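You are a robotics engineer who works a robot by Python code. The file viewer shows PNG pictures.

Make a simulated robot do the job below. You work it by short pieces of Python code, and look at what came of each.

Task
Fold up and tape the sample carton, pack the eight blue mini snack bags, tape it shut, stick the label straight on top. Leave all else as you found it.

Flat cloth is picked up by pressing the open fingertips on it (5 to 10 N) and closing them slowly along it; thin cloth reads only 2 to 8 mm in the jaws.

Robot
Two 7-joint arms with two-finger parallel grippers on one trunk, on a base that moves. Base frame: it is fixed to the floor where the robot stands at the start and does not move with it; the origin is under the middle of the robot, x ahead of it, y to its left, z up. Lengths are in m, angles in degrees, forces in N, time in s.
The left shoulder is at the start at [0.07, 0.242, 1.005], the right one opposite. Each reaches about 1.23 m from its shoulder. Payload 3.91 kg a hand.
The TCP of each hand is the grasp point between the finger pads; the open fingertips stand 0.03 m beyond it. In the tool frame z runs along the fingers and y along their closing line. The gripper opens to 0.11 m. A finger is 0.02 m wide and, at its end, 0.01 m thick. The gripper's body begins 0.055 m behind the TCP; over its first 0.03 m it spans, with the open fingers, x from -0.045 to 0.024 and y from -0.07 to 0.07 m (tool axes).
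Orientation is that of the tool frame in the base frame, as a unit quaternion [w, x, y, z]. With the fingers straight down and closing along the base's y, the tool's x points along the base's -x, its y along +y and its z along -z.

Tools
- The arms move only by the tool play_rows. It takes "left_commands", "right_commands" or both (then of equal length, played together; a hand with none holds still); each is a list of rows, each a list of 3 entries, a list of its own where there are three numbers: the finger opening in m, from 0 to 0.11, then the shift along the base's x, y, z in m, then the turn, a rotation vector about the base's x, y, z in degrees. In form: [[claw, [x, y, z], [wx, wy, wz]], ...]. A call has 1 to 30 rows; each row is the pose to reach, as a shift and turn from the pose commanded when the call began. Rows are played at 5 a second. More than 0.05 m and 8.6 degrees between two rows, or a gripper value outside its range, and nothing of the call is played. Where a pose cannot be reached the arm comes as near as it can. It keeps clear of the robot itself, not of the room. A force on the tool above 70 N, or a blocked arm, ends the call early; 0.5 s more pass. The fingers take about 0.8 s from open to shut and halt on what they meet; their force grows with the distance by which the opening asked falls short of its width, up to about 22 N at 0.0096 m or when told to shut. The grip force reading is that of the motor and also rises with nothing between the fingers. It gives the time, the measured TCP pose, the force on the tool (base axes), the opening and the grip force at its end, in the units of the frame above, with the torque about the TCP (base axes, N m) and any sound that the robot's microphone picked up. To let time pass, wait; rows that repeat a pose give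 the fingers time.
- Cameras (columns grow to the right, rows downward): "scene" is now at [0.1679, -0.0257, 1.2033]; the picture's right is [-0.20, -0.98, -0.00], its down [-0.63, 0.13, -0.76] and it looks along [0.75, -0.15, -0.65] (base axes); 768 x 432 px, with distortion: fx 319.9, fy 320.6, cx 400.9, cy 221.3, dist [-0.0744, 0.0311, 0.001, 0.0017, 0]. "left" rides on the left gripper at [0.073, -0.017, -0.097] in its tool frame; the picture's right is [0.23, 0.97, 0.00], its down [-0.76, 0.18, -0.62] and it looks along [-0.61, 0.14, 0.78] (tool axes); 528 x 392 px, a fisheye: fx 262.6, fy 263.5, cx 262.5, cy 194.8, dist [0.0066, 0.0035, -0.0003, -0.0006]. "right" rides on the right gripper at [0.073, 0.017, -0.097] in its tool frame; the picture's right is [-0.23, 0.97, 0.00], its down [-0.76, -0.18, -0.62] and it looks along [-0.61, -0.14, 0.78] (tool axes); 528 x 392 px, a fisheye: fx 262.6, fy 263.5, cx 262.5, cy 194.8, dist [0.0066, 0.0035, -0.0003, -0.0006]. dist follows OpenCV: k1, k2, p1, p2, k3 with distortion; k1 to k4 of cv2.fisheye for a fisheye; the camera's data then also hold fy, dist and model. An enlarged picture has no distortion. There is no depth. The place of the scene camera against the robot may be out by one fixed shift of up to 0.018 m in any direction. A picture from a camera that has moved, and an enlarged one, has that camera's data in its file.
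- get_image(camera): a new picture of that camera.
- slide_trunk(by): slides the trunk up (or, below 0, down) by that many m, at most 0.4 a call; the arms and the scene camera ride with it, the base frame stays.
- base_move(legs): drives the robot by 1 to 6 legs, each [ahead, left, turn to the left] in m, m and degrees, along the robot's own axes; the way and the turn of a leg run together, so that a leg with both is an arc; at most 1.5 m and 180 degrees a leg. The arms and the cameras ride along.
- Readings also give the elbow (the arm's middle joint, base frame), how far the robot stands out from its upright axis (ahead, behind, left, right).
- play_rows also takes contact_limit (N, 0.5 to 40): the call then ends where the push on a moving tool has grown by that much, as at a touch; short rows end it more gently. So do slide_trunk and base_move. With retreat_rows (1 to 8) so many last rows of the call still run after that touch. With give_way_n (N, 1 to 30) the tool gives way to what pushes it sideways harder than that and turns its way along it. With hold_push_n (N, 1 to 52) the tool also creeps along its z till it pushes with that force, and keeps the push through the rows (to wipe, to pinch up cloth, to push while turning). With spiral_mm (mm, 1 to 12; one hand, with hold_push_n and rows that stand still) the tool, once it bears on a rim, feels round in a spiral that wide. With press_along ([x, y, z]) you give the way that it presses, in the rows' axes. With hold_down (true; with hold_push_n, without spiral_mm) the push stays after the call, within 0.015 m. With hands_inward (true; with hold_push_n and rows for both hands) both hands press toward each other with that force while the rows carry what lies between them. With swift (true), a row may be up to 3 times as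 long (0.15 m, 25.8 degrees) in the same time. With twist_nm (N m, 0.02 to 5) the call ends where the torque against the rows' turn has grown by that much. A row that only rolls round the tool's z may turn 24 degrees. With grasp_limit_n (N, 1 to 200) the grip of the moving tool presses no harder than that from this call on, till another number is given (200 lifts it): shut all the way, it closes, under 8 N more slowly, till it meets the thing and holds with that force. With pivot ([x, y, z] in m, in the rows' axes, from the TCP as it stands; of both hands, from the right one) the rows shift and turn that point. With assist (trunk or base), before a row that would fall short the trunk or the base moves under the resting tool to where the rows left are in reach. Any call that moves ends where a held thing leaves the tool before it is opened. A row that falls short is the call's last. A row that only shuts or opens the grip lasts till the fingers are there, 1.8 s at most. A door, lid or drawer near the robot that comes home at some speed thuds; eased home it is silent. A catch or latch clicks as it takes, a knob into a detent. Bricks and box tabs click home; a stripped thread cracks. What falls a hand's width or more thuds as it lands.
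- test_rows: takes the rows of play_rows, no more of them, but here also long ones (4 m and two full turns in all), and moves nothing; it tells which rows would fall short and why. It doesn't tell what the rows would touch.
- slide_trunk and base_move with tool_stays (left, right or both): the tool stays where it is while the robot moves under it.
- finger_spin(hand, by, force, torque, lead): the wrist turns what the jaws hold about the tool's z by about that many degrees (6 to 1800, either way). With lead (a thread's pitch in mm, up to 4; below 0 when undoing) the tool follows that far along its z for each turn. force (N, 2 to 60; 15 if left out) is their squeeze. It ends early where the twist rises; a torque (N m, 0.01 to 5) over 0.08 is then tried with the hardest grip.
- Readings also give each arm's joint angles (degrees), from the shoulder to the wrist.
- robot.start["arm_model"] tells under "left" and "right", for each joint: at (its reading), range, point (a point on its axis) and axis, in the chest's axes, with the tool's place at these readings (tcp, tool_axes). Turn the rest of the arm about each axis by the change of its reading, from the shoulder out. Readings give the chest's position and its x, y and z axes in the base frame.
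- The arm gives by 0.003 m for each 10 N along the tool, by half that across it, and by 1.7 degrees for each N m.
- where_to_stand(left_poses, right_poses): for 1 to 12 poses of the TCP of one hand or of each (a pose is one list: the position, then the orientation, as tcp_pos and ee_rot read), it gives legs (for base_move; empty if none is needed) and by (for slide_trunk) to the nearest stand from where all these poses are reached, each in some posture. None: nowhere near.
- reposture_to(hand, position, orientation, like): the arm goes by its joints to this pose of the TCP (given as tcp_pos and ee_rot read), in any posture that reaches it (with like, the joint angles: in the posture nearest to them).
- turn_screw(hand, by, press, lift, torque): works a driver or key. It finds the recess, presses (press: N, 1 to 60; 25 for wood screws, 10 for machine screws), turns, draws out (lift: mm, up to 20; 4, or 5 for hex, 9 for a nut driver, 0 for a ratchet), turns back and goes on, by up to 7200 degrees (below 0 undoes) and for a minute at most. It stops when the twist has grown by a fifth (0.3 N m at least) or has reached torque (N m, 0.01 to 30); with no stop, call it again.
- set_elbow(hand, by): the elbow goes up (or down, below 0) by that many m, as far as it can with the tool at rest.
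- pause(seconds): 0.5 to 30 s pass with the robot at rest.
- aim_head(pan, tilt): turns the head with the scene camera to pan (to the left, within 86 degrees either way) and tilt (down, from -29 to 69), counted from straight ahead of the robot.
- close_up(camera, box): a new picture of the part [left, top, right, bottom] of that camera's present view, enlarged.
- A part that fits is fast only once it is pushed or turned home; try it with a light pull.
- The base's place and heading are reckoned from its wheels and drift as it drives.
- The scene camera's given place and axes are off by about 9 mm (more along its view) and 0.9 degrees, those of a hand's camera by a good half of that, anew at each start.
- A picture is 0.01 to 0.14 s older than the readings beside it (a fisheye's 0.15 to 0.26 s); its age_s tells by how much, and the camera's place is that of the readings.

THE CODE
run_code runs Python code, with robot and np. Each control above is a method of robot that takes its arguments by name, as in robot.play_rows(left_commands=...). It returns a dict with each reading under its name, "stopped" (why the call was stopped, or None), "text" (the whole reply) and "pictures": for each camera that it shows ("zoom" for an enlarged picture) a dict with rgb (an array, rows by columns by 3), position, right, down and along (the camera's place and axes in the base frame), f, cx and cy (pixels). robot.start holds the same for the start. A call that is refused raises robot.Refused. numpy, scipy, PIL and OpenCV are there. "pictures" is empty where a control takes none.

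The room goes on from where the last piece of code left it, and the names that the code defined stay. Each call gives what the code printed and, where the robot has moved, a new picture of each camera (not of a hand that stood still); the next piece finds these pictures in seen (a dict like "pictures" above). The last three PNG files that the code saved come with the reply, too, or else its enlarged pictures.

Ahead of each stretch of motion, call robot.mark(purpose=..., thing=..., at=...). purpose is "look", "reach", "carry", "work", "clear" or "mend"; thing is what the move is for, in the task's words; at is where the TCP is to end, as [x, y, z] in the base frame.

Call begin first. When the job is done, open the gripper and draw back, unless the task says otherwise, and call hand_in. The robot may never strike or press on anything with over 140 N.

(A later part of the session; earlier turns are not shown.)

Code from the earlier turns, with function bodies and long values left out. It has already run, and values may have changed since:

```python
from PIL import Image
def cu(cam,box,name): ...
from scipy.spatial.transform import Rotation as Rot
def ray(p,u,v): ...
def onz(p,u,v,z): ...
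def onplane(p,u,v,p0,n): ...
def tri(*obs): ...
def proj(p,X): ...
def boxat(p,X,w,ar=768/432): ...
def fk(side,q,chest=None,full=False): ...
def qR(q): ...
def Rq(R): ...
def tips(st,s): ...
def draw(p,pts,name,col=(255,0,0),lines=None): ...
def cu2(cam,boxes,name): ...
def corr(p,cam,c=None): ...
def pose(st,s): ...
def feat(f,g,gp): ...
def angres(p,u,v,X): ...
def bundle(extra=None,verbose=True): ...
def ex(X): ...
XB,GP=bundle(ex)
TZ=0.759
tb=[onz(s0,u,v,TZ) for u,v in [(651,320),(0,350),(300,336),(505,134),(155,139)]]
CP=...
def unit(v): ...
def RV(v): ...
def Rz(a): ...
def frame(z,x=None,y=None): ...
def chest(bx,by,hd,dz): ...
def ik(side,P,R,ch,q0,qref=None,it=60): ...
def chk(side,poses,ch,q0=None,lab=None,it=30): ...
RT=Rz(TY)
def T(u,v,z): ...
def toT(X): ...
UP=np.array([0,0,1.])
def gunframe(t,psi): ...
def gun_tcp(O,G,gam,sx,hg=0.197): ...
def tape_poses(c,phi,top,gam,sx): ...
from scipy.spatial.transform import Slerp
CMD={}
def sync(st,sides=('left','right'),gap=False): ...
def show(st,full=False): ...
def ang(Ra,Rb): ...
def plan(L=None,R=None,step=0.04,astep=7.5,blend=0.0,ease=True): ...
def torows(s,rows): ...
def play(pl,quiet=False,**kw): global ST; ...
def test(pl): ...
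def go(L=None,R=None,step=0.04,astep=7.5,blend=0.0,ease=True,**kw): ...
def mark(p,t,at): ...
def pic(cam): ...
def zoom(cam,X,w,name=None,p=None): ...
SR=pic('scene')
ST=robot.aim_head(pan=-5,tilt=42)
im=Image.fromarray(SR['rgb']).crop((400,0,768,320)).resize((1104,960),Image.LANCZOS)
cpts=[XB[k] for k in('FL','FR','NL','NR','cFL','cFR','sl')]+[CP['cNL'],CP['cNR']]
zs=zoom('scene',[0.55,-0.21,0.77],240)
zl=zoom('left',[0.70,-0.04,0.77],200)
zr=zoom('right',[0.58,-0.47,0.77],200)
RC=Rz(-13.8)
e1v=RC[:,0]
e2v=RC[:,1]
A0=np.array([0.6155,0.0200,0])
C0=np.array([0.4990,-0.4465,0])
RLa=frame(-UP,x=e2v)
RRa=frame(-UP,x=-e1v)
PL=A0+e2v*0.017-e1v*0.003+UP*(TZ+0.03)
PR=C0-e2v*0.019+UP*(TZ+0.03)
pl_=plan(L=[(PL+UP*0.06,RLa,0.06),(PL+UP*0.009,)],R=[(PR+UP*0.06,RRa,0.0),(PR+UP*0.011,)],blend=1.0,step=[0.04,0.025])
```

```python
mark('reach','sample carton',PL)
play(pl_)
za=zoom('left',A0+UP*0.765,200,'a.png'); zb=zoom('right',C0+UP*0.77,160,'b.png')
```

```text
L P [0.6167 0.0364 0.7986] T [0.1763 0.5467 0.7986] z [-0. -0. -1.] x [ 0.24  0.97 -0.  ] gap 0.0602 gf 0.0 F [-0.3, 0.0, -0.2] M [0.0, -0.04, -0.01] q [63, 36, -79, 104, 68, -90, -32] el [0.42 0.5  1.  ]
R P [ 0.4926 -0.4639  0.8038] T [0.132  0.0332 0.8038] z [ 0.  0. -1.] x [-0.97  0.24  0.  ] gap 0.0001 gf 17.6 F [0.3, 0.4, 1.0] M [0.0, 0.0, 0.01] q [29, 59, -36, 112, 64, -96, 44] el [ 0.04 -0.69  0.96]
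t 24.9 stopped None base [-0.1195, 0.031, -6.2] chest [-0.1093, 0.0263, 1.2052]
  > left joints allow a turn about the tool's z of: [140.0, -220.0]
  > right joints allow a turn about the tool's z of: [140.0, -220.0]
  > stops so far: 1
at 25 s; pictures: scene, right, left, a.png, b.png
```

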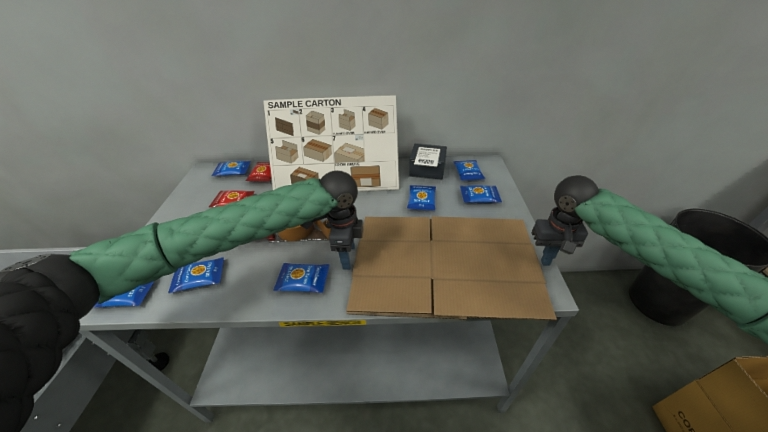

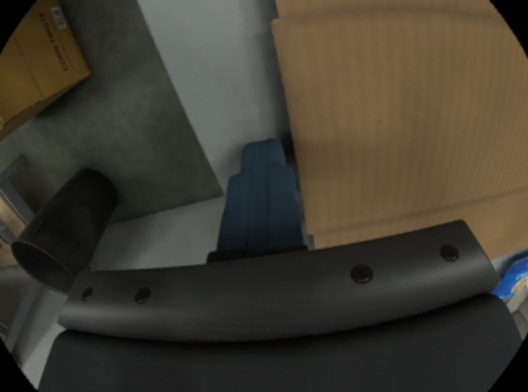

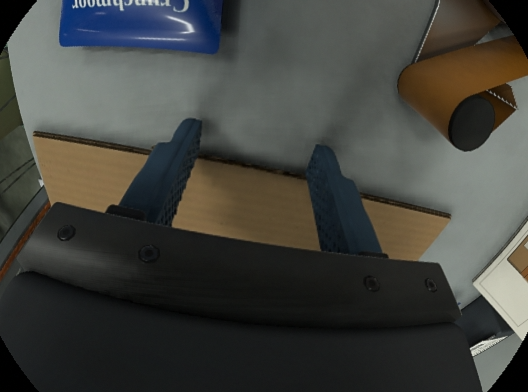

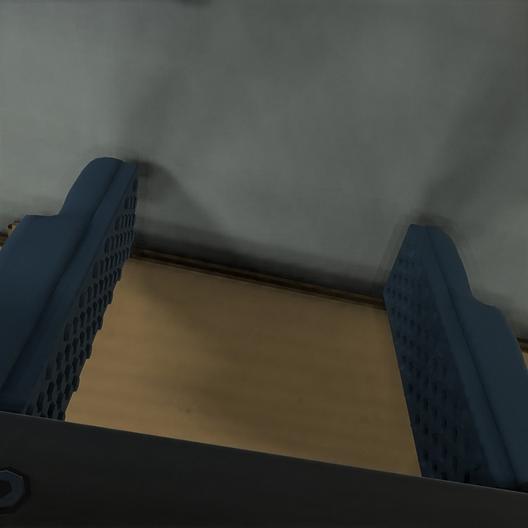

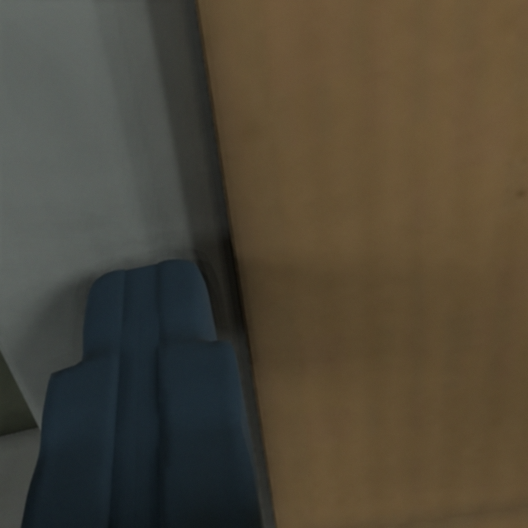

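```python
cu('scene',[262,95,362,151],'a.png')
sync(ST)
mark('reach','sample carton',PL)
go(L=[(PL-UP*0.004,RLa)],R=[(PR-UP*0.001,RRa)],step=0.002,ease=False,contact_limit=2.5)
```

```text
** call ended off its aim or stopped
L P [0.6167 0.0372 0.7895] T [0.1762 0.5475 0.7895] z [ 0.    0.01 -1.  ] x [0.24 0.97 0.01] gap 0.0603 gf 0.6 F [0.1, -0.1, 1.0] M [-0.02, 0.04, 0.02] q [63, 36, -79, 103, 67, -90, -32] el [0.42 0.5  1.  ]
R P [ 0.4946 -0.464   0.7909] T [0.134  0.0334 0.7909] z [-0.  0. -1.] x [-0.97  0.24  0.  ] gap 0.0001 gf 17.3 F [-0.7, 0.2, 0.0] M [-0.01, 0.0, -0.03] q [28, 59, -36, 111, 63, -95, 44] el [ 0.04 -0.68  0.96]
t 26.9 stopped stopped in row 7 (left hand): the force on the tool changed by as much as was asked; the commanded pose now lies on the row's line, as far along as the tool got base [-0.1194, 0.031, -6.2] chest [-0.1094, 0.0261, 1.2052]
  > left joints allow a turn about the tool's z of: [140.0, -220.0]
  > right joints allow a turn about the tool's z of: [140.0, -220.0]
  > stops so far: 1
  > stopped in row 7 (left hand): the force on the tool changed by as much as was asked; the commanded pose now lies on the row's line, as far along as the tool got
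at 27 s; pictures: scene, right, left, a.png
```

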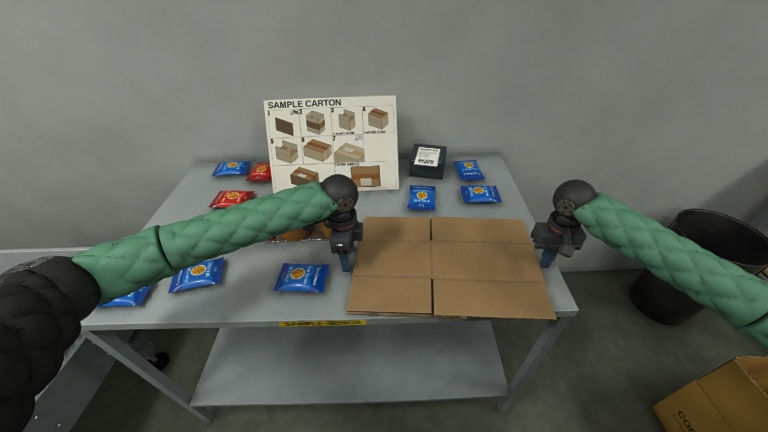

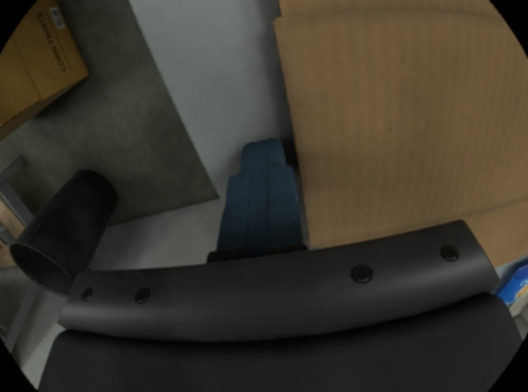

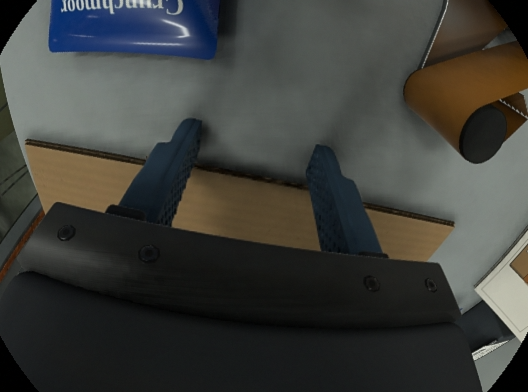

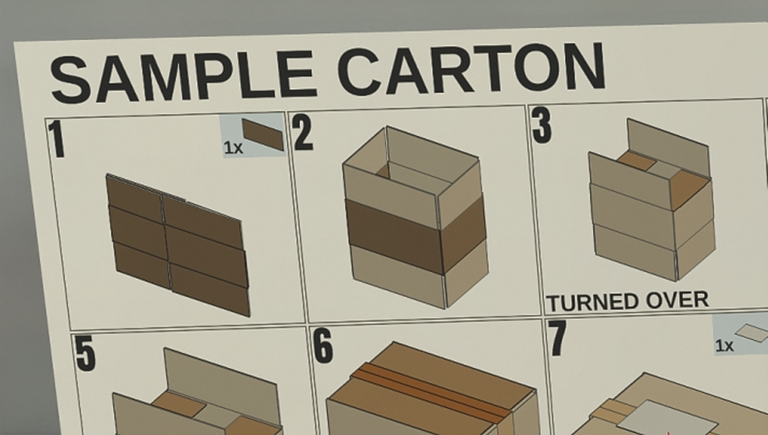

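```python
TZ=0.7595
P0=CMD['right'][0].copy()
mark('work','sample carton',P0+e2v*0.02)
go(R=[(P0+e2v*0.026+UP*0.0005,)],step=0.002,ease=False,contact_limit=5)
print('moved',(pose(ST,'right')[0]-P0)@e2v,'span',(pose(ST,'left')[0]-pose(ST,'right')[0])@e2v-0.02)
za=zoom('left',A0+UP*0.765,200,'a.png'); zb=zoom('scene',[0.42,-0.19,0.77],300,'b.png')
```

```text
** call ended off its aim or stopped
L P [0.6171 0.0387 0.7911] T [0.1764 0.5491 0.7911] z [ 0.01  0.   -1.  ] x [0.24 0.97 0.01] gap 0.0601 gf 0.0 F [0.0, 2.8, 1.7] M [0.05, 0.03, -0.07] q [63, 36, -79, 103, 67, -90, -32] el [0.42 0.5  1.  ]
R P [ 0.4981 -0.4475  0.7914] T [0.1349 0.0502 0.7914] z [-0.  0. -1.] x [-0.97  0.24  0.  ] gap 0.0001 gf 17.8 F [-0.6, 0.3, -0.1] M [-0.01, 0.02, 0.01] q [29, 57, -37, 111, 62, -97, 45] el [ 0.05 -0.68  0.95]
t 29.9 stopped stopped in row 13 (right hand): the force on the tool changed by as much as was asked; the commanded pose now lies on the row's line, as far along as the tool got base [-0.1194, 0.031, -6.2] chest [-0.1092, 0.0266, 1.2052]
  > right joints allow a turn about the tool's z of: [140.0, -220.0]
  > stops so far: 1
  > stopped in row 13 (right hand): the force on the tool changed by as much as was asked; the commanded pose now lies on the row's line, as far along as the tool got
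moved 0.016858582720034043 span 0.4805509683439162
at 30 s; pictures: scene, right, a.png, b.png
```

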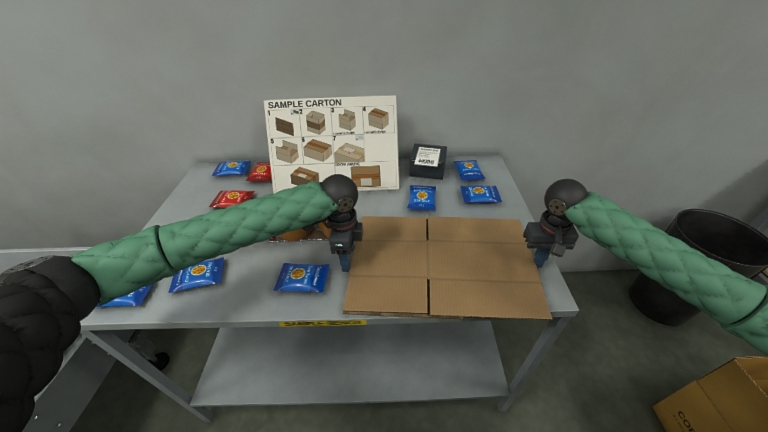

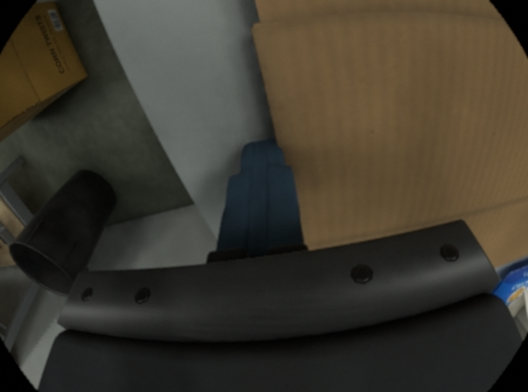

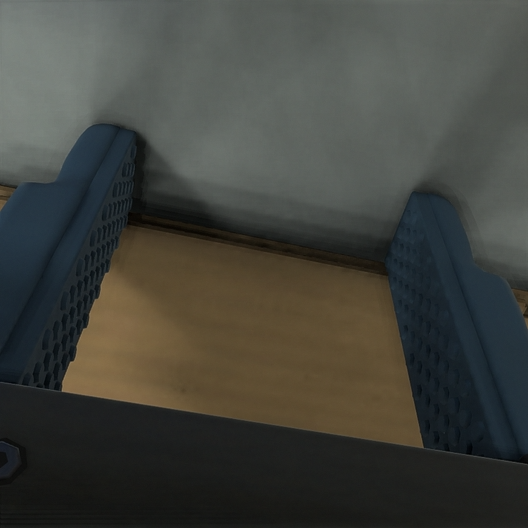

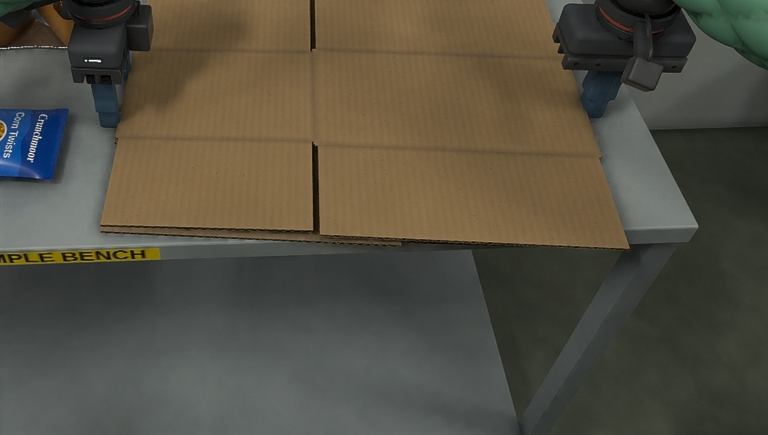

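```python
Wd,Ld,Hd,Fl=0.196,0.277,0.129,0.099
PC0=CMD['right'][0].copy(); PA0=CMD['left'][0].copy(); PA0[2]=TZ+0.0295
def arcC(th,sq=0.003,lead=0.0):
    t=np.radians(th); t0=np.radians(2)
    return PC0+e2v*(Wd*(np.cos(t0)-np.cos(t))+sq)+UP*(Wd*(np.sin(t)-np.sin(t0))+lead)
ths=[2,5,10,15,20,25]
mark('work','sample carton',arcC(25))
go(L=[(PA0,)]*len(ths),R=[(arcC(t),) for t in ths],step=0.005,ease=False,contact_limit=18)
zb=zoom('scene',[0.45,-0.19,0.80],300,'b.png')
```

```text
L P [0.6164 0.0404 0.7888] T [0.1754 0.5506 0.7888] z [ 0.01  0.01 -1.  ] x [0.24 0.97 0.01] gap 0.0602 gf 0.3 F [1.1, 8.4, -1.0] M [0.11, -0.18, -0.11] q [63, 36, -79, 103, 67, -90, -32] el [0.42 0.51 1.  ]
R P [ 0.5028 -0.4286  0.8684] T [0.1366 0.0696 0.8684] z [-0.01 -0.01 -1.  ] x [-0.97  0.24  0.  ] gap 0.0001 gf 17.5 F [-0.9, -6.8, 1.8] M [-0.21, 0.02, -0.05] q [34, 56, -36, 115, 66, -104, 49] el [ 0.08 -0.68  0.96]
t 33.8 stopped None base [-0.1194, 0.031, -6.2] chest [-0.1091, 0.0268, 1.2052]
  > left joints allow a turn about the tool's z of: [140.0, -220.0]
  > right joints allow a turn about the tool's z of: [130.0, -220.0]
  > stops so far: 1
at 34 s; pictures: scene, right, b.png
```

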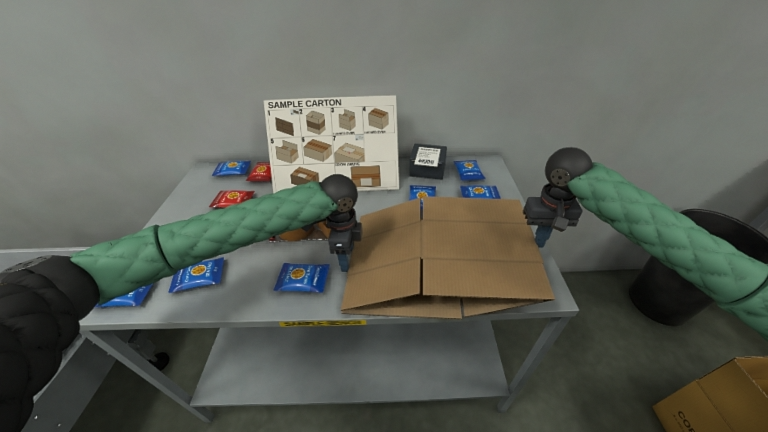

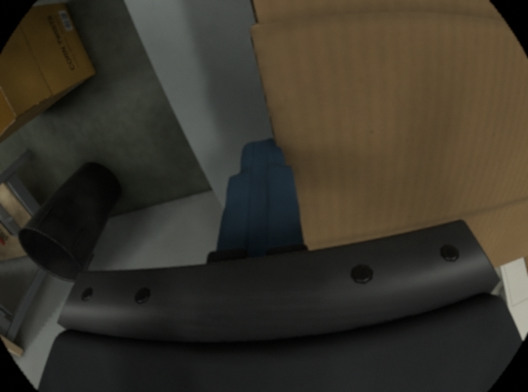

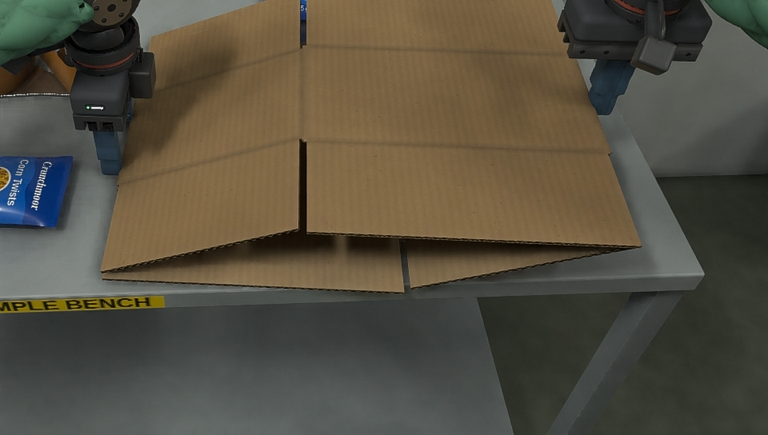

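```python
EA=CMD['left'][0]+RLa@np.array([0.01,0,0.03])+UP*0.0003
def leftA(tau):
    R=frame(-UP*np.cos(np.radians(tau))-e2v*np.sin(np.radians(tau)),x=e2v); return (EA-R@np.array([0.01,0,0.03]),R)
ths=list(range(30,91,5))
mark('work','sample carton',arcC(90))
go(L=[leftA(np.interp(t,[35,85],[0,28])) for t in ths],R=[(arcC(t,sq=0.002,lead=np.interp(t,[25,45,90],[0,0.002,-0.004])),) for t in ths],step=0.009)
zb=zoom('scene',[0.45,-0.13,0.86],300,'b.png')
```

```text
L P [0.6199 0.0531 0.7915] T [0.1769 0.5637 0.7915] z [-0.11 -0.46 -0.88] x [ 0.21  0.86 -0.47] gap 0.0603 gf 0.0 F [0.5, -0.1, -1.0] M [0.05, 0.02, 0.04] q [54, 42, -68, 103, 83, -71, -46] el [0.36 0.56 0.97]
R P [ 0.5466 -0.2527  0.9765] T [0.1523 0.2502 0.9765] z [-0.01 -0.   -1.  ] x [-0.97  0.24  0.01] gap 0.0001 gf 17.1 F [-0.7, -0.9, 1.2] M [-0.03, 0.04, 0.01] q [66, 48, -64, 116, 79, -103, 70] el [ 0.24 -0.64  1.07]
t 39.4 stopped None base [-0.1194, 0.031, -6.2] chest [-0.1091, 0.0289, 1.2056]
  > left joints allow a turn about the tool's z of: [120.0, -220.0]
  > right joints allow a turn about the tool's z of: [100.0, -240.0]
  > stops so far: 1
at 39 s; pictures: scene, right, left, b.png
```

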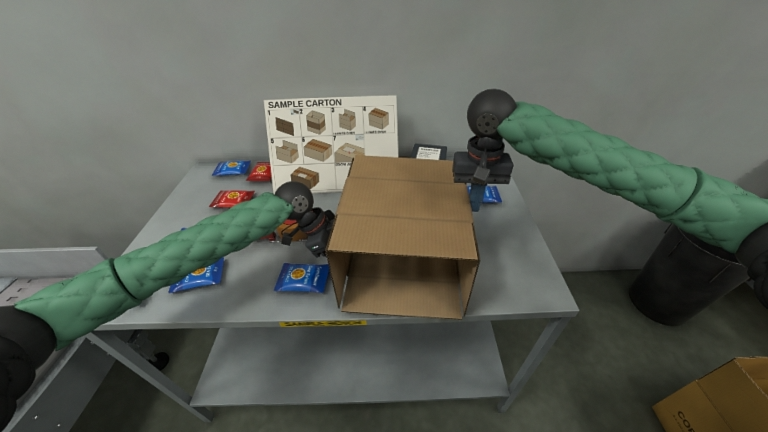

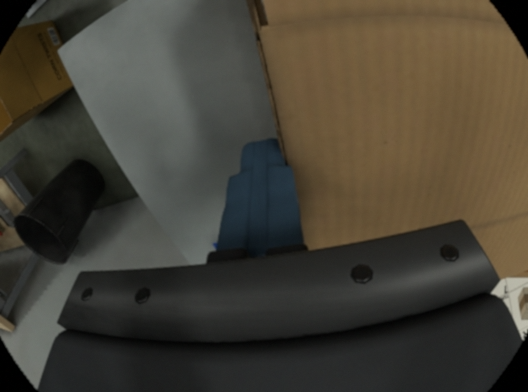

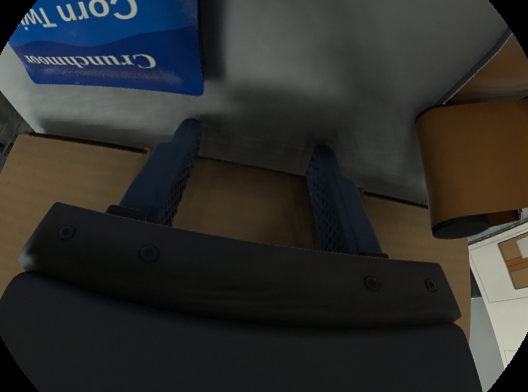

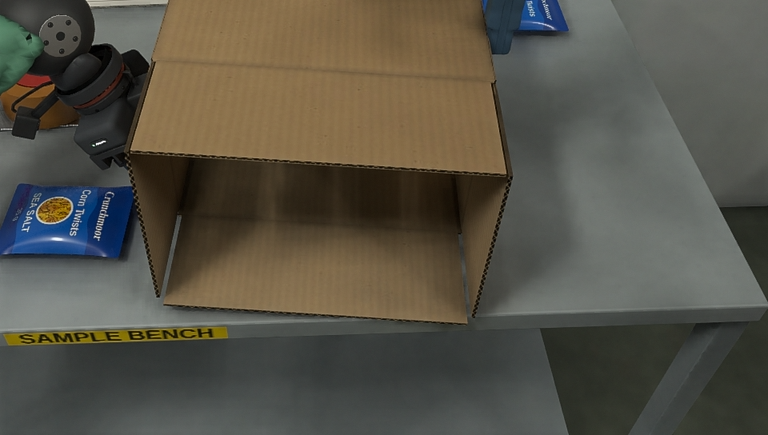

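```python
def toC(X): return RC.T@(np.array(X)-A0)
def fromC(a,b,z): return A0+RC@np.array([a,b,z])
bl=onz(zb,164,304,TZ+0.003); br=onz(zb,467,322,TZ+0.003); print(toC(bl),toC(br))
nn=unit(np.cross(bl-br,UP))
for n,(u,v) in dict(tl=(130,153),tr=(507,175),lb=(159,296),rb=(474,316),rt=(511,177),lt=(127,154)).items(): print(n,toC(onplane(zb,u,v,bl,nn)))
```

```text
[-0.1601  0.0111  0.7625] [-0.1666 -0.2647  0.7625]
tl [-0.1601  0.0105  0.9679]
tr [-0.1666 -0.2675  0.9646]
lb [-0.16    0.0141  0.7755]
rb [-0.1667 -0.2695  0.7731]
rt [-0.1667 -0.2707  0.9626]
lt [-0.16    0.013   0.9666]
at 39 s; pictures: none, as the robot has not moved
```

```python
ths=list(range(85,54,-5))
mark('clear','sample carton',arcC(55))
go(R=[(arcC(t,sq=0.0,lead=-0.004),) for t in ths],step=0.015)
zb=zoom('scene',[0.45,-0.13,0.86],300,'b.png')
```

```text
L P [0.6198 0.0529 0.7915] T [0.1768 0.5635 0.7915] z [-0.11 -0.46 -0.88] x [ 0.22  0.86 -0.47] gap 0.0603 gf 0.0 F [0.3, 1.1, -1.2] M [0.06, -0.02, 0.01] q [54, 42, -68, 102, 83, -71, -46] el [0.36 0.56 0.97]
R P [ 0.5189 -0.3653  0.941 ] T [0.1426 0.1347 0.941 ] z [-0.01 -0.   -1.  ] x [-0.97  0.24  0.01] gap 0.0001 gf 17.7 F [0.9, -1.0, 0.0] M [-0.02, -0.01, 0.0] q [61, 60, -63, 117, 78, -98, 60] el [ 0.14 -0.7   1.08]
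t 41.9 stopped None base [-0.1194, 0.031, -6.2] chest [-0.1094, 0.0278, 1.2065]
  > right joints allow a turn about the tool's z of: [110.0, -230.0]
  > stops so far: 1
at 42 s; pictures: scene, right, b.png
```

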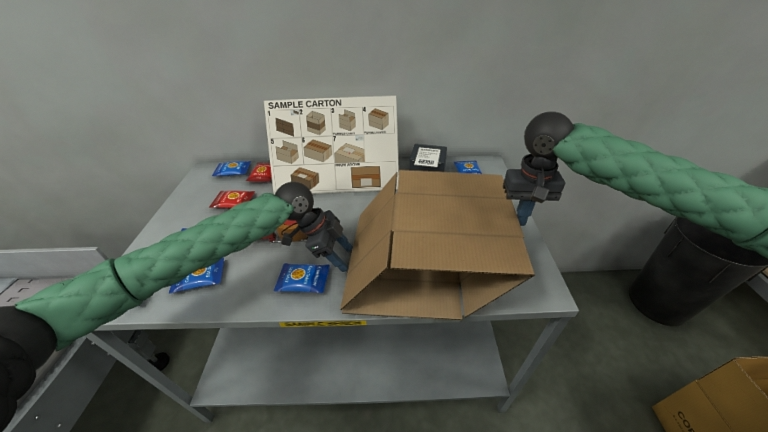

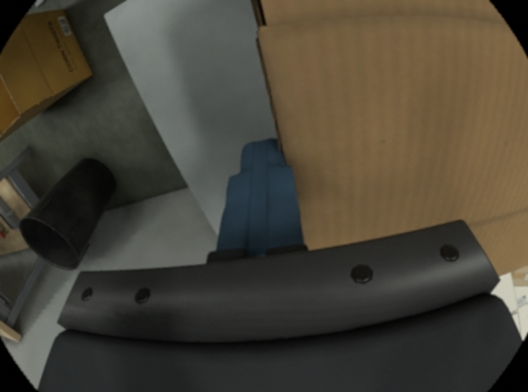

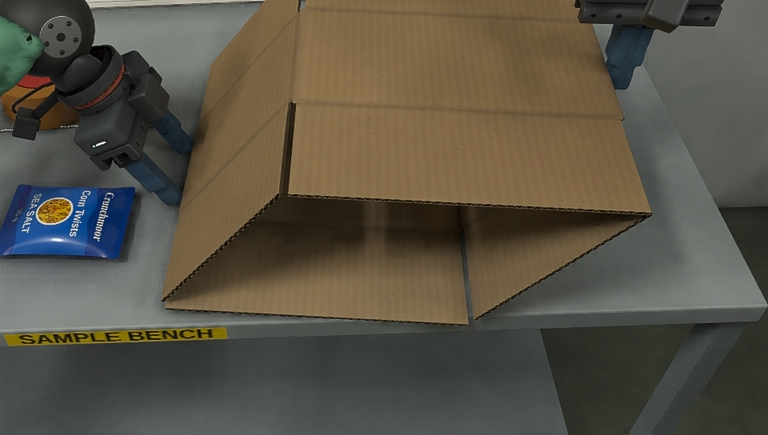

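```python
ST=robot.pause(seconds=2); show(ST)
print(RC.T@np.array(ST['left_wrist_force']),RC.T@np.array(ST['right_wrist_force']))
```

```text
L P [0.6199 0.0528 0.7915] T [0.1769 0.5634 0.7915] z [-0.11 -0.46 -0.88] x [ 0.22  0.86 -0.47] gap 0.0599 gf 0.0 F [0.6, 1.0, -0.7] M [0.05, 0.01, -0.02] q [54, 42, -68, 102, 83, -71, -46] el [0.36 0.56 0.97]
R P [ 0.5189 -0.3655  0.941 ] T [0.1426 0.1345 0.941 ] z [-0.01 -0.   -1.  ] x [-0.97  0.24  0.01] gap 0.0001 gf 17.1 F [-1.1, -1.4, -0.8] M [-0.01, -0.02, -0.02] q [61, 60, -63, 117, 78, -98, 60] el [ 0.14 -0.7   1.08]
t 43.9 stopped None base [-0.1194, 0.031, -6.2] chest [-0.1093, 0.0279, 1.2065]
  > stops so far: 1
[ 0.3441  1.1143 -0.7   ] [-0.7343 -1.622  -0.8   ]
at 44 s; pictures: scene
```

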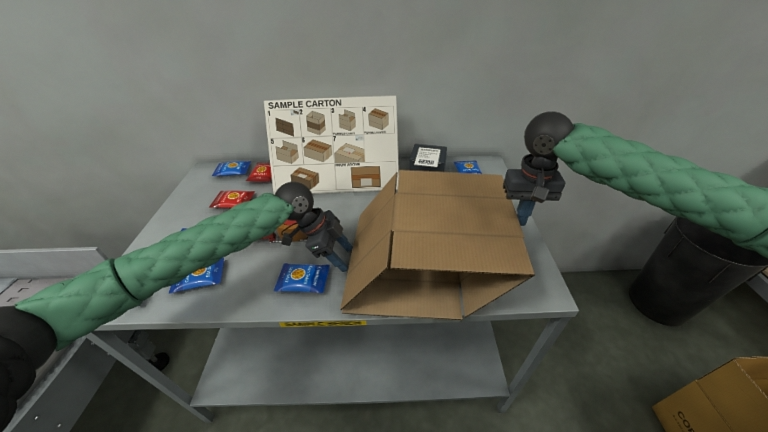

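```python
ths=list(range(60,90,5))+[89]
Pc=arcC(89,sq=0.0,lead=-0.004)
mark('work','sample carton',Pc-UP*0.06)
go(R=[(arcC(t,sq=0.0,lead=-0.004),) for t in ths],step=0.015,quiet=True)
go(R=[(Pc-UP*0.02-e2v*0.003,),(Pc-UP*0.085-e2v*0.006,)],step=0.005,ease=False,contact_limit=4)
zb=zoom('scene',[0.45,-0.13,0.88],300,'b.png')
```

```text
** call ended off its aim or stopped
L P [0.62   0.0535 0.7915] T [0.1769 0.5641 0.7915] z [-0.11 -0.46 -0.88] x [ 0.21  0.86 -0.47] gap 0.0600 gf 0.1 F [-0.5, 0.6, -1.4] M [0.07, 0.04, -0.04] q [54, 42, -68, 103, 83, -71, -46] el [0.36 0.56 0.97]
R P [ 0.5453 -0.2606  0.9682] T [0.1523 0.2422 0.9682] z [-0.01 -0.   -1.  ] x [-0.97  0.24  0.01] gap 0.0001 gf 17.3 F [0.1, -1.0, -0.5] M [0.04, -0.04, 0.0] q [66, 49, -64, 116, 78, -103, 69] el [ 0.23 -0.64  1.06]
t 47.3 stopped stopped in row 4 (right hand): the force on the tool changed by as much as was asked; the commanded pose now lies on the row's line, as far along as the tool got base [-0.1195, 0.031, -6.2] chest [-0.1088, 0.0287, 1.2047]
  > right joints allow a turn about the tool's z of: [100.0, -240.0]
  > stops so far: 1
  > stopped in row 4 (right hand): the force on the tool changed by as much as was asked; the commanded pose now lies on the row's line, as far along as the tool got
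at 47 s; pictures: scene, right, b.png
```

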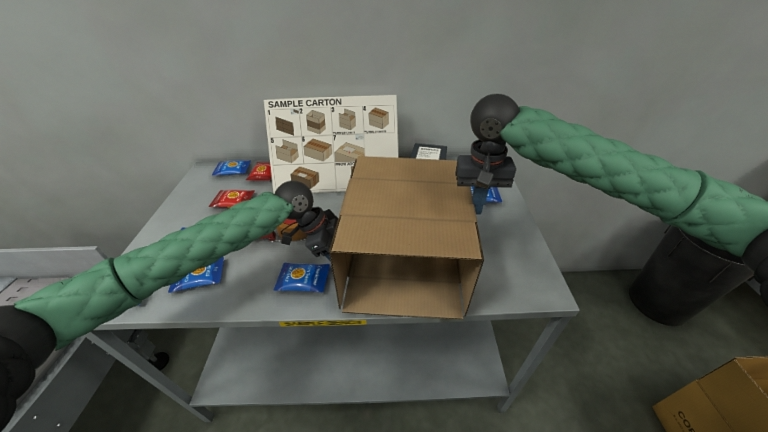

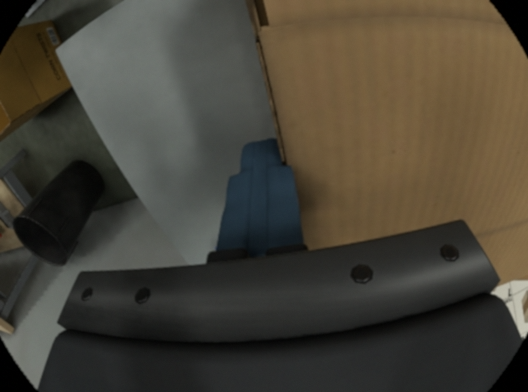

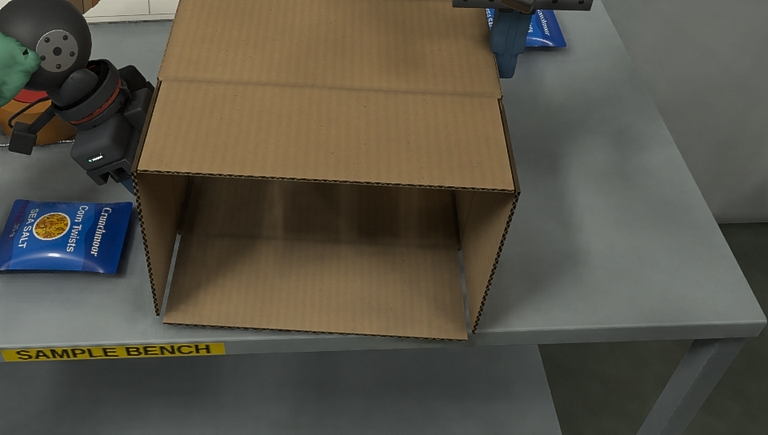

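```python
Pn=CMD['right'][0]-UP*0.002+e2v*0.001
mark('work','sample carton',Pn)
g=CMD['right']
play({'right':[[Pn,g[1],0.0]]*6})
zr=zoom('right',pose(ST,'right')[0]-UP*0.01,120,'a.png'); zb2=zoom('scene',pose(ST,'right')[0],100,'b.png')
```

```text
L P [0.6199 0.0535 0.7915] T [0.1768 0.5641 0.7915] z [-0.11 -0.46 -0.88] x [ 0.21  0.86 -0.47] gap 0.0600 gf 0.8 F [0.7, 1.9, -1.2] M [0.09, 0.0, 0.03] q [54, 42, -68, 103, 83, -71, -46] el [0.36 0.56 0.97]
R P [ 0.5443 -0.2613  0.9684] T [0.1514 0.2414 0.9684] z [-0.  0. -1.] x [-0.97  0.24  0.  ] gap 0.0001 gf 17.2 F [-1.4, -0.9, 3.2] M [0.05, -0.03, -0.01] q [66, 49, -64, 116, 78, -102, 69] el [ 0.23 -0.64  1.06]
t 48.5 stopped None base [-0.1194, 0.031, -6.2] chest [-0.1083, 0.0287, 1.2045]
  > right joints allow a turn about the tool's z of: [100.0, -240.0]
  > stops so far: 1
at 49 s; pictures: scene, a.png, b.png
```

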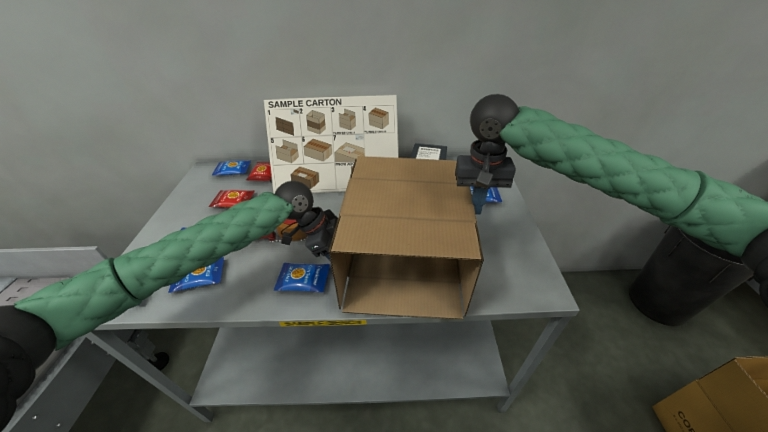

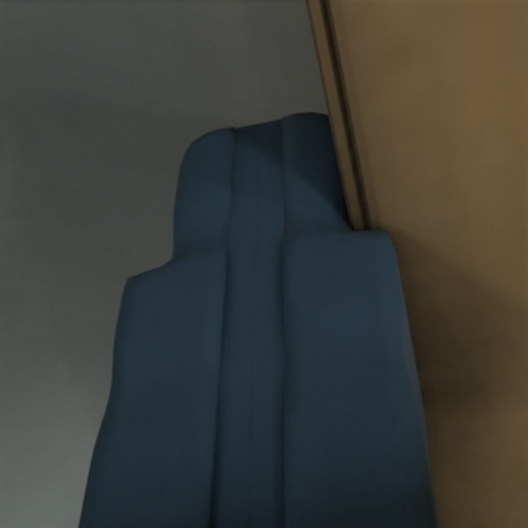

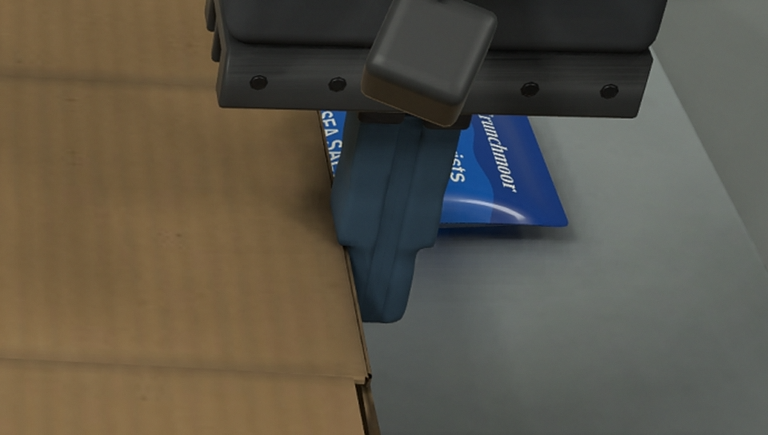

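```python
bl=onz(zb,164,322,TZ+0.003); br=onz(zb,467,339,TZ+0.003); print(toC(bl),toC(br))
nn=unit(np.cross(bl-br,UP)); ps=bl+e1v*0.004
for n,(u,v) in dict(lb=(158,314),rb=(474,332),rt=(518,193),lt=(136,173)).items(): print(n,toC(onplane(zb,u,v,ps,nn)))
def curch():
    return np.array(ST['chest position']),np.array(ST['chest axes']).T
for sx in (1,-1):
    Rp=frame(e1v,x=sx*UP)
    pl_=plan(L=[(CMD['left'][0]+e2v*0.04+UP*0.05,),(fromC(-0.12,0.12,TZ+0.16),Slerp([0,1],Rot.from_matrix([CMD['left'][1],Rp]))(0.5).as_matrix()),(fromC(-0.24,0.04,TZ+0.12),Rp,0.05),(fromC(-0.2,0.013,TZ+0.11),)],blend=1.5)
    test(pl_)
    ps_=[(r[0],r[1]) for r in pl_['left'][::4]]+[(fromC(-.125,.013,TZ+.11),Rp)]+[(fromC(-.06,-0.05,TZ+.25),RV(e2v*45)@Rp),(fromC(0,-.05,TZ+.3),RV(e2v*90)@Rp),(T(.05,.36,TZ+.3),Rz(75)@RV(e2v*90)@Rp)]
    chk('left',ps_,curch(),q0=ST['left_joint angles'],it=20)
```

```text
[-0.1621  0.0082  0.7625] [-0.1675 -0.2665  0.7625]
lb [-0.158   0.0137  0.7688]
rb [-0.1637 -0.2724  0.7682]
rt [-0.1638 -0.2783  0.9589]
lt [-0.1582  0.0053  0.9609]
23 rows; every row is in reach
left 0 [ 55.  43. -69. 102.  85. -72. -47.] err 0.000 0.0 elbow [0.37 0.57 0.98]
left 1 [ 61.  50. -73. 114.  73. -74. -48.] err 0.000 0.0 elbow [0.36 0.62 1.03]
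left 2 [ 66.  55. -80. 128.  50. -79. -50.] err 0.000 0.0 elbow [0.34 0.65 1.07]
left 3 [ 65.  57. -86. 139.  21. -85. -56.] err 0.000 0.0 elbow [0.32 0.66 1.07]
left 4 [ 55.  55. -93. 144. -16. -91. -69.] err 0.000 0.0 elbow [0.3  0.65 1.01]
left 5 [ 43.  53. -95. 141. -48. -85. -85.] err 0.000 0.0 elbow [0.26 0.65 0.94]
left 6 [ 43.  47. -86. 131. -45. -76. -88.] err 0.000 0.0 elbow [0.29 0.61 0.92]
left 7 [  67.   36.  -74.  130.   32.  -95. -105.] err 0.000 0.0 elbow [0.43 0.51 1.03]
left 8 [  85.   30.  -79.  105.   88.  -99. -113.] err 0.000 0.0 elbow [0.49 0.45 1.17]
left 9 [ 91.  21. -86. 115.  93. -93. -19.] err 0.000 0.0 elbow [0.51 0.37 1.22]
18 rows; every row is in reach
left 0 [ 55.  43. -69. 102.  85. -72. -47.] err 0.000 0.0 elbow [0.37 0.57 0.98]
left 1 [ 49.  55. -61. 117.  79. -56. -32.] err 0.000 0.0 elbow [0.29 0.66 1.  ]
left 2 [ 33.  65. -52. 132.  45. -36.   7.] err 0.000 0.0 elbow [0.19 0.72 1.  ]
left 3 [ -0.  50. -32. 142.  -9. -42.  41.] err 0.000 0.0 elbow [0.05 0.66 0.84]
left 4 [-16.  24. -29. 139. -46. -39.  51.] err 0.000 0.0 elbow [-0.11  0.48  0.71]
left 5 [ -5.  22. -31. 131. -41. -41.  50.] err 0.000 0.0 elbow [-0.01  0.45  0.69]
left 6 [  30.   10.  -34.  130.    5. -110.   32.] err 0.000 0.0 elbow [0.28 0.31 0.76]
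left 7 [  69.   25.  -59.  105.   76. -115.   64.] err 0.002 0.6 elbow [0.48 0.41 1.04]
left 8 [  79.   19.  -74.  115.   86. -106.  161.] err 0.000 0.0 elbow [0.51 0.35 1.11]
at 49 s; pictures: scene
```

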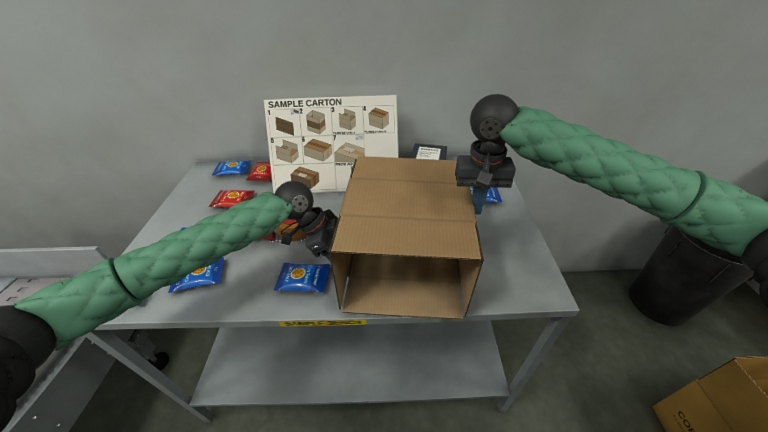

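```python
def boxpts(x,y,z,d=0.01):
    ax=[np.linspace(a,b,max(2,int(np.ceil((b-a)/d))+1)) for a,b in (x,y,z)]
    G=np.stack(np.meshgrid(*ax,indexing='ij'),-1); m=np.zeros(G.shape[:3],bool); m[[0,-1]]=1; m[:,[0,-1]]=1; m[:,:,[0,-1]]=1
    return G[m]
def handpts(side,g,parts='fbcw'):
    cy=-0.017 if side=='left' else 0.017; o=[]
    if 'f' in parts:
        for s in(1,-1):
            o.append(boxpts((-.01,.01),sorted((s*g/2,s*(g/2+.01))),(0.008,.03),.005)); o.append(boxpts((-.011,.011),sorted((s*g/2,s*(g/2+.017))),(-.055,0.008),.008))
    if 'b' in parts: o.append(boxpts((-.045,.024),(-.07,.07),(-.105,-.055)))
    if 'c' in parts: o.append(boxpts((.05,.10),(cy-.022,cy+.022),(-.13,-.078)))
    if 'w' in parts: o.append(boxpts((-.045,.045),(-.045,.045),(-.235,-.105),.015))
    return np.vstack(o)
def sdbox(X,c,R,hs):
    q=np.abs((X-c)@R)-hs; return np.linalg.norm(np.maximum(q,0),axis=1)+np.minimum(q.max(1),0)
def clear(side,rows,obs,parts='fbcw'):
    out={}
    for n,(c,R,hs) in obs.items():
        d=[sdbox(P+handpts(side,g,parts)@Rr.T,np.array(c),R,np.array(hs)).min() for P,Rr,g in rows]; out[n]=(round(float(min(d)),4),int(np.argmin(d)))
    print(side,out)
OBS=dict(table=(T(.35,.62,TZ-.02),RT,[.35,.62,.02]),gun=(T(.29,.765,TZ+.03),RT,[.06,.18,.03]),card=(T(.56,.62,TZ+.16),RT,[.085,.215,.16]),disp=(T(.59,.305,TZ+.038),RT,[.085,.06,.038]),b5=(T(.105,.655,TZ+.016),RT,[.05,.07,.016]))
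RC2=Rz(-14.9); f1=RC2[:,0]; f2=RC2[:,1]
Rp=frame(f1,x=UP-f2*0.043)
Pp=fromC(-0.123,0.0095,TZ+0.11)
pl_=plan(L=[(CMD['left'][0]+e2v*0.04+UP*0.05,),(fromC(-0.12,0.12,TZ+0.15),Slerp([0,1],Rot.from_matrix([CMD['left'][1],Rp]))(0.5).as_matrix()),(Pp-f1*0.105+f2*0.04,Slerp([0,1],Rot.from_matrix([CMD['left'][1],Rp]))(0.92).as_matrix(),0.04),(Pp-f1*0.08,Rp)],blend=1.5)
clear('left',pl_['left'][2:],dict(OBS,tube=(fromC(0,-.131,TZ+.1),RC2,[.165,.143,.102])))
n=len(pl_['left']); g=CMD['right']; pl_['right']=[[g[0]-UP*0.0008,g[1],0.0]]*n
test(pl_)
mark('reach','left end flap of the carton',Pp)
play(pl_)
zb=zoom('scene',[0.45,-0.13,0.88],300,'b.png')
```

```text
left {'table': (0.0498, 0), 'gun': (0.019, 0), 'card': (0.2334, 0), 'disp': (0.3562, 0), 'b5': (0.0178, 0), 'tube': (0.0053, 10)}
22 rows; every row is in reach
L P [0.4211 0.0813 0.8709] T [-0.0239  0.5605  0.8709] z [ 0.97 -0.25 -0.  ] x [-0.01 -0.04  1.  ] gap 0.0401 gf 0.1 F [-0.1, -0.5, 0.4] M [0.0, -0.02, 0.0] q [56, 49, -108, 139, -49, -90, -84] el [0.33 0.61 0.98]
R P [ 0.5456 -0.2608  0.9671] T [0.1526 0.2421 0.9671] z [-0.  0. -1.] x [-0.97  0.24  0.  ] gap 0.0001 gf 17.9 F [-0.5, -0.6, 6.2] M [0.09, -0.02, 0.04] q [65, 49, -64, 116, 78, -102, 69] el [ 0.23 -0.64  1.06]
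t 53.5 stopped None base [-0.1195, 0.031, -6.2] chest [-0.1112, 0.029, 1.2051]
  > left joints allow a turn about the tool's z of: [110.0, -350.0]
  > right joints allow a turn about the tool's z of: [100.0, -240.0]
  > stops so far: 1
at 54 s; pictures: scene, left, b.png
```

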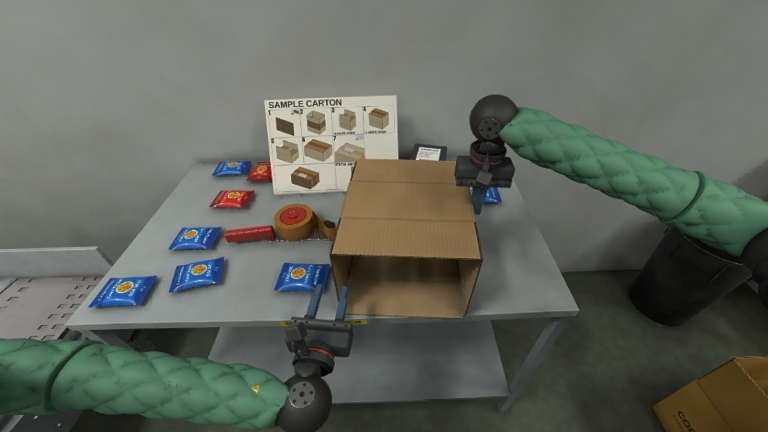

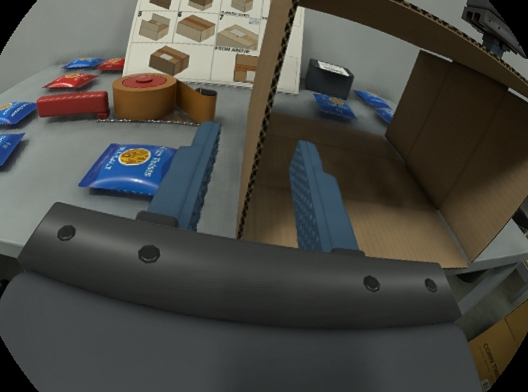

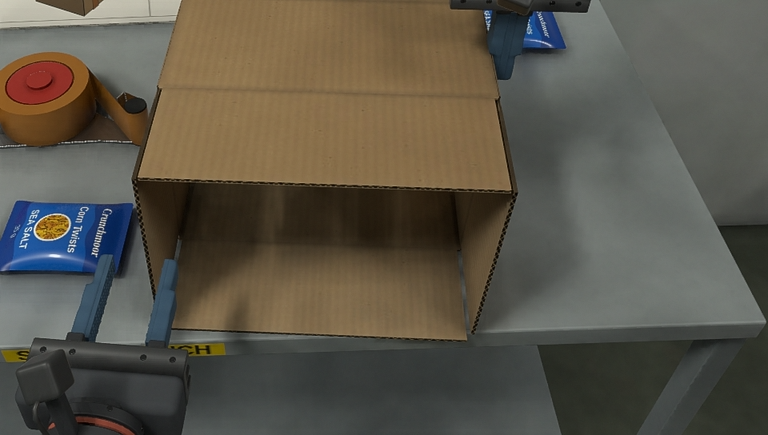

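```python
br=onz(zb,467,339,TZ+0.003); bl=onz(zb,180,328,TZ+0.003); print(toC(bl),toC(br))
nn=unit(np.cross(bl-br,UP)); ps=bl+e1v*0.004; print('yaw',np.degrees(np.arctan2(nn[1],nn[0])))
for n,(u,v) in dict(lm=(152,295),rb=(474,332),rt=(515,193),lt=(134,181)).items(): print(n,toC(onplane(zb,u,v,ps,nn)))
lp=corr(seen['left'],'left')
for u,v in[(284,5),(264,115),(243,220)]: print(toC(onplane(lp,u,v,ps,nn)))
print(toC(pose(ST,'left')[0]))
```

```text
[-0.167  -0.0069  0.7625] [-0.167  -0.2669  0.7625]
yaw -13.791225385516821
lm [-0.163   0.0135  0.8078]
rb [-0.163  -0.2728  0.768 ]
rt [-0.163  -0.2768  0.9584]
lt [-0.163   0.0069  0.9579]
[-0.163   0.0113  0.9436]
[-0.163   0.0098  0.8836]
[-0.163   0.0101  0.8024]
[-0.2034  0.0132  0.8709]
at 54 s; pictures: none, as the robot has not moved
```

```python
Rp=frame(e1v,x=UP-e2v*0.025); Pp=fromC(-0.124,0.0098,TZ+0.105)
sync(ST,('left',))
mark('reach','left end flap of the carton',Pp)
pl_=plan(L=[(Pp-e1v*0.04,Rp,0.035),(Pp,Rp,0.022)],step=0.025); pl_['left']+=[[Pp,Rp,0.0]]*3
play(pl_)
```

```text
L P [0.4971 0.059  0.8646] T [0.0547 0.5503 0.8646] z [ 0.97 -0.24  0.  ] x [-0.01 -0.03  1.  ] gap 0.0030 gf 21.9 F [-0.6, -1.3, 0.2] M [0.01, 0.0, -0.06] q [58, 46, -104, 131, -43, -85, -81] el [0.35 0.59 0.99]
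R P [ 0.5455 -0.261   0.9671] T [0.1525 0.2418 0.9671] z [-0.  0. -1.] x [-0.97  0.24  0.  ] gap 0.0001 gf 16.9 F [-0.7, -1.0, 6.2] M [0.09, -0.01, 0.0] q [65, 49, -64, 116, 78, -102, 69] el [ 0.23 -0.64  1.06]
t 55.8 stopped None base [-0.1194, 0.031, -6.2] chest [-0.1107, 0.0287, 1.2055]
  > left joints allow a turn about the tool's z of: [120.0, -350.0]
  > stops so far: 1
at 56 s; pictures: scene, left
```

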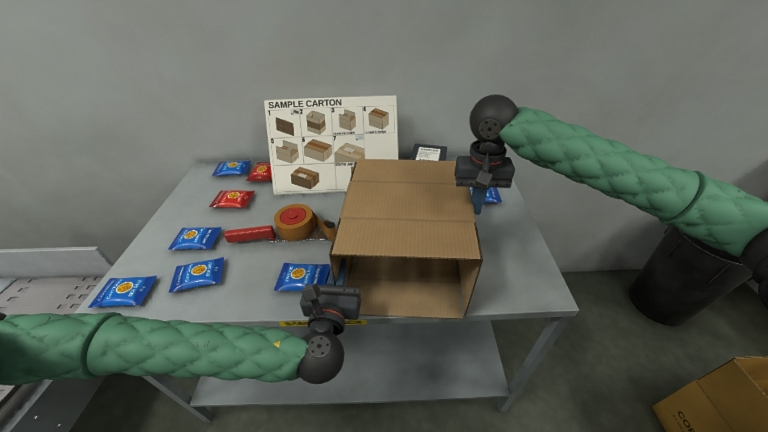

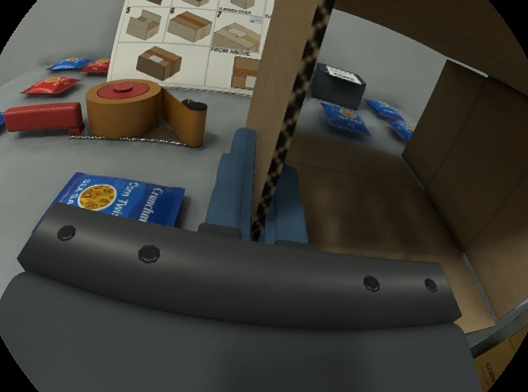

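```python
def sl(Ra,Rb,t): return Slerp([0,1],Rot.from_matrix([Ra,Rb]))(t).as_matrix()
Rq_=frame(e1v,x=-UP+e2v*0.02); Pq=fromC(-0.124,-0.275,TZ+0.115)
c=CMD['right']
plr=plan(R=[(c[0]+UP*0.01,),(c[0]+UP*0.012-e2v*0.04,),(fromC(-0.10,-0.38,TZ+0.19),sl(c[1],Rq_,0.45)),(Pq-e1v*0.11-e2v*0.05+UP*0.02,sl(c[1],Rq_,0.9),0.04),(Pq-e1v*0.09,Rq_)],blend=1.0,step=[.008,.02,.04,.04,.04])
clear('right',plr['right'][4:]+[[Pq,Rq_,0.03]],dict(table=OBS['table']))
clear('right',plr['right'][4:],dict(tube=(fromC(0,-.133,TZ+.1),RC,[.167,.143,.102])))
test(plr)
q=chk('right',[(r[0],r[1]) for r in plr['right'][::3]]+[(Pq,Rq_)],curch(),q0=ST['right_joint angles'],it=9)
```

```text
right {'table': (0.0459, 13)}
right {'tube': (0.017, 12)}
17 rows; right hand would fall short: row 10, 11, 12, 13, 14, 15, 16, 17 (row 10: joint 4 at its end (1 is at the shoulder); short by 0.006 m and 2.0 degrees; another posture of the arm reaches the last pose; with assist the robot looks for a place from which the rows are in reach)
right 0 [  66.   49.  -66.  114.   79. -102.   68.] err 0.000 0.0 elbow [ 0.23 -0.64  1.07]
right 1 [ 67.  54. -66. 117.  78. -99.  67.] err 0.000 0.0 elbow [ 0.2  -0.67  1.08]
right 2 [ 63.  63. -68. 132.  58. -89.  73.] err 0.000 0.0 elbow [ 0.12 -0.71  1.09]
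right 3 [ 55.  69. -73. 144.  26. -83.  84.] err 0.003 0.3 elbow [ 0.06 -0.73  1.09]
right 4 [ 44.  66. -83. 144. -16. -90.  93.] err 0.064 6.7 elbow [ 0.05 -0.71  1.03]
right 5 [ 36.  55. -92. 144. -52. -98.  93.] err 0.004 0.4 elbow [ 0.08 -0.66  0.93]
right 6 [ 41.  53. -87. 135. -47. -91.  96.] err 0.000 0.0 elbow [ 0.11 -0.65  0.94]
at 56 s; pictures: scene
```

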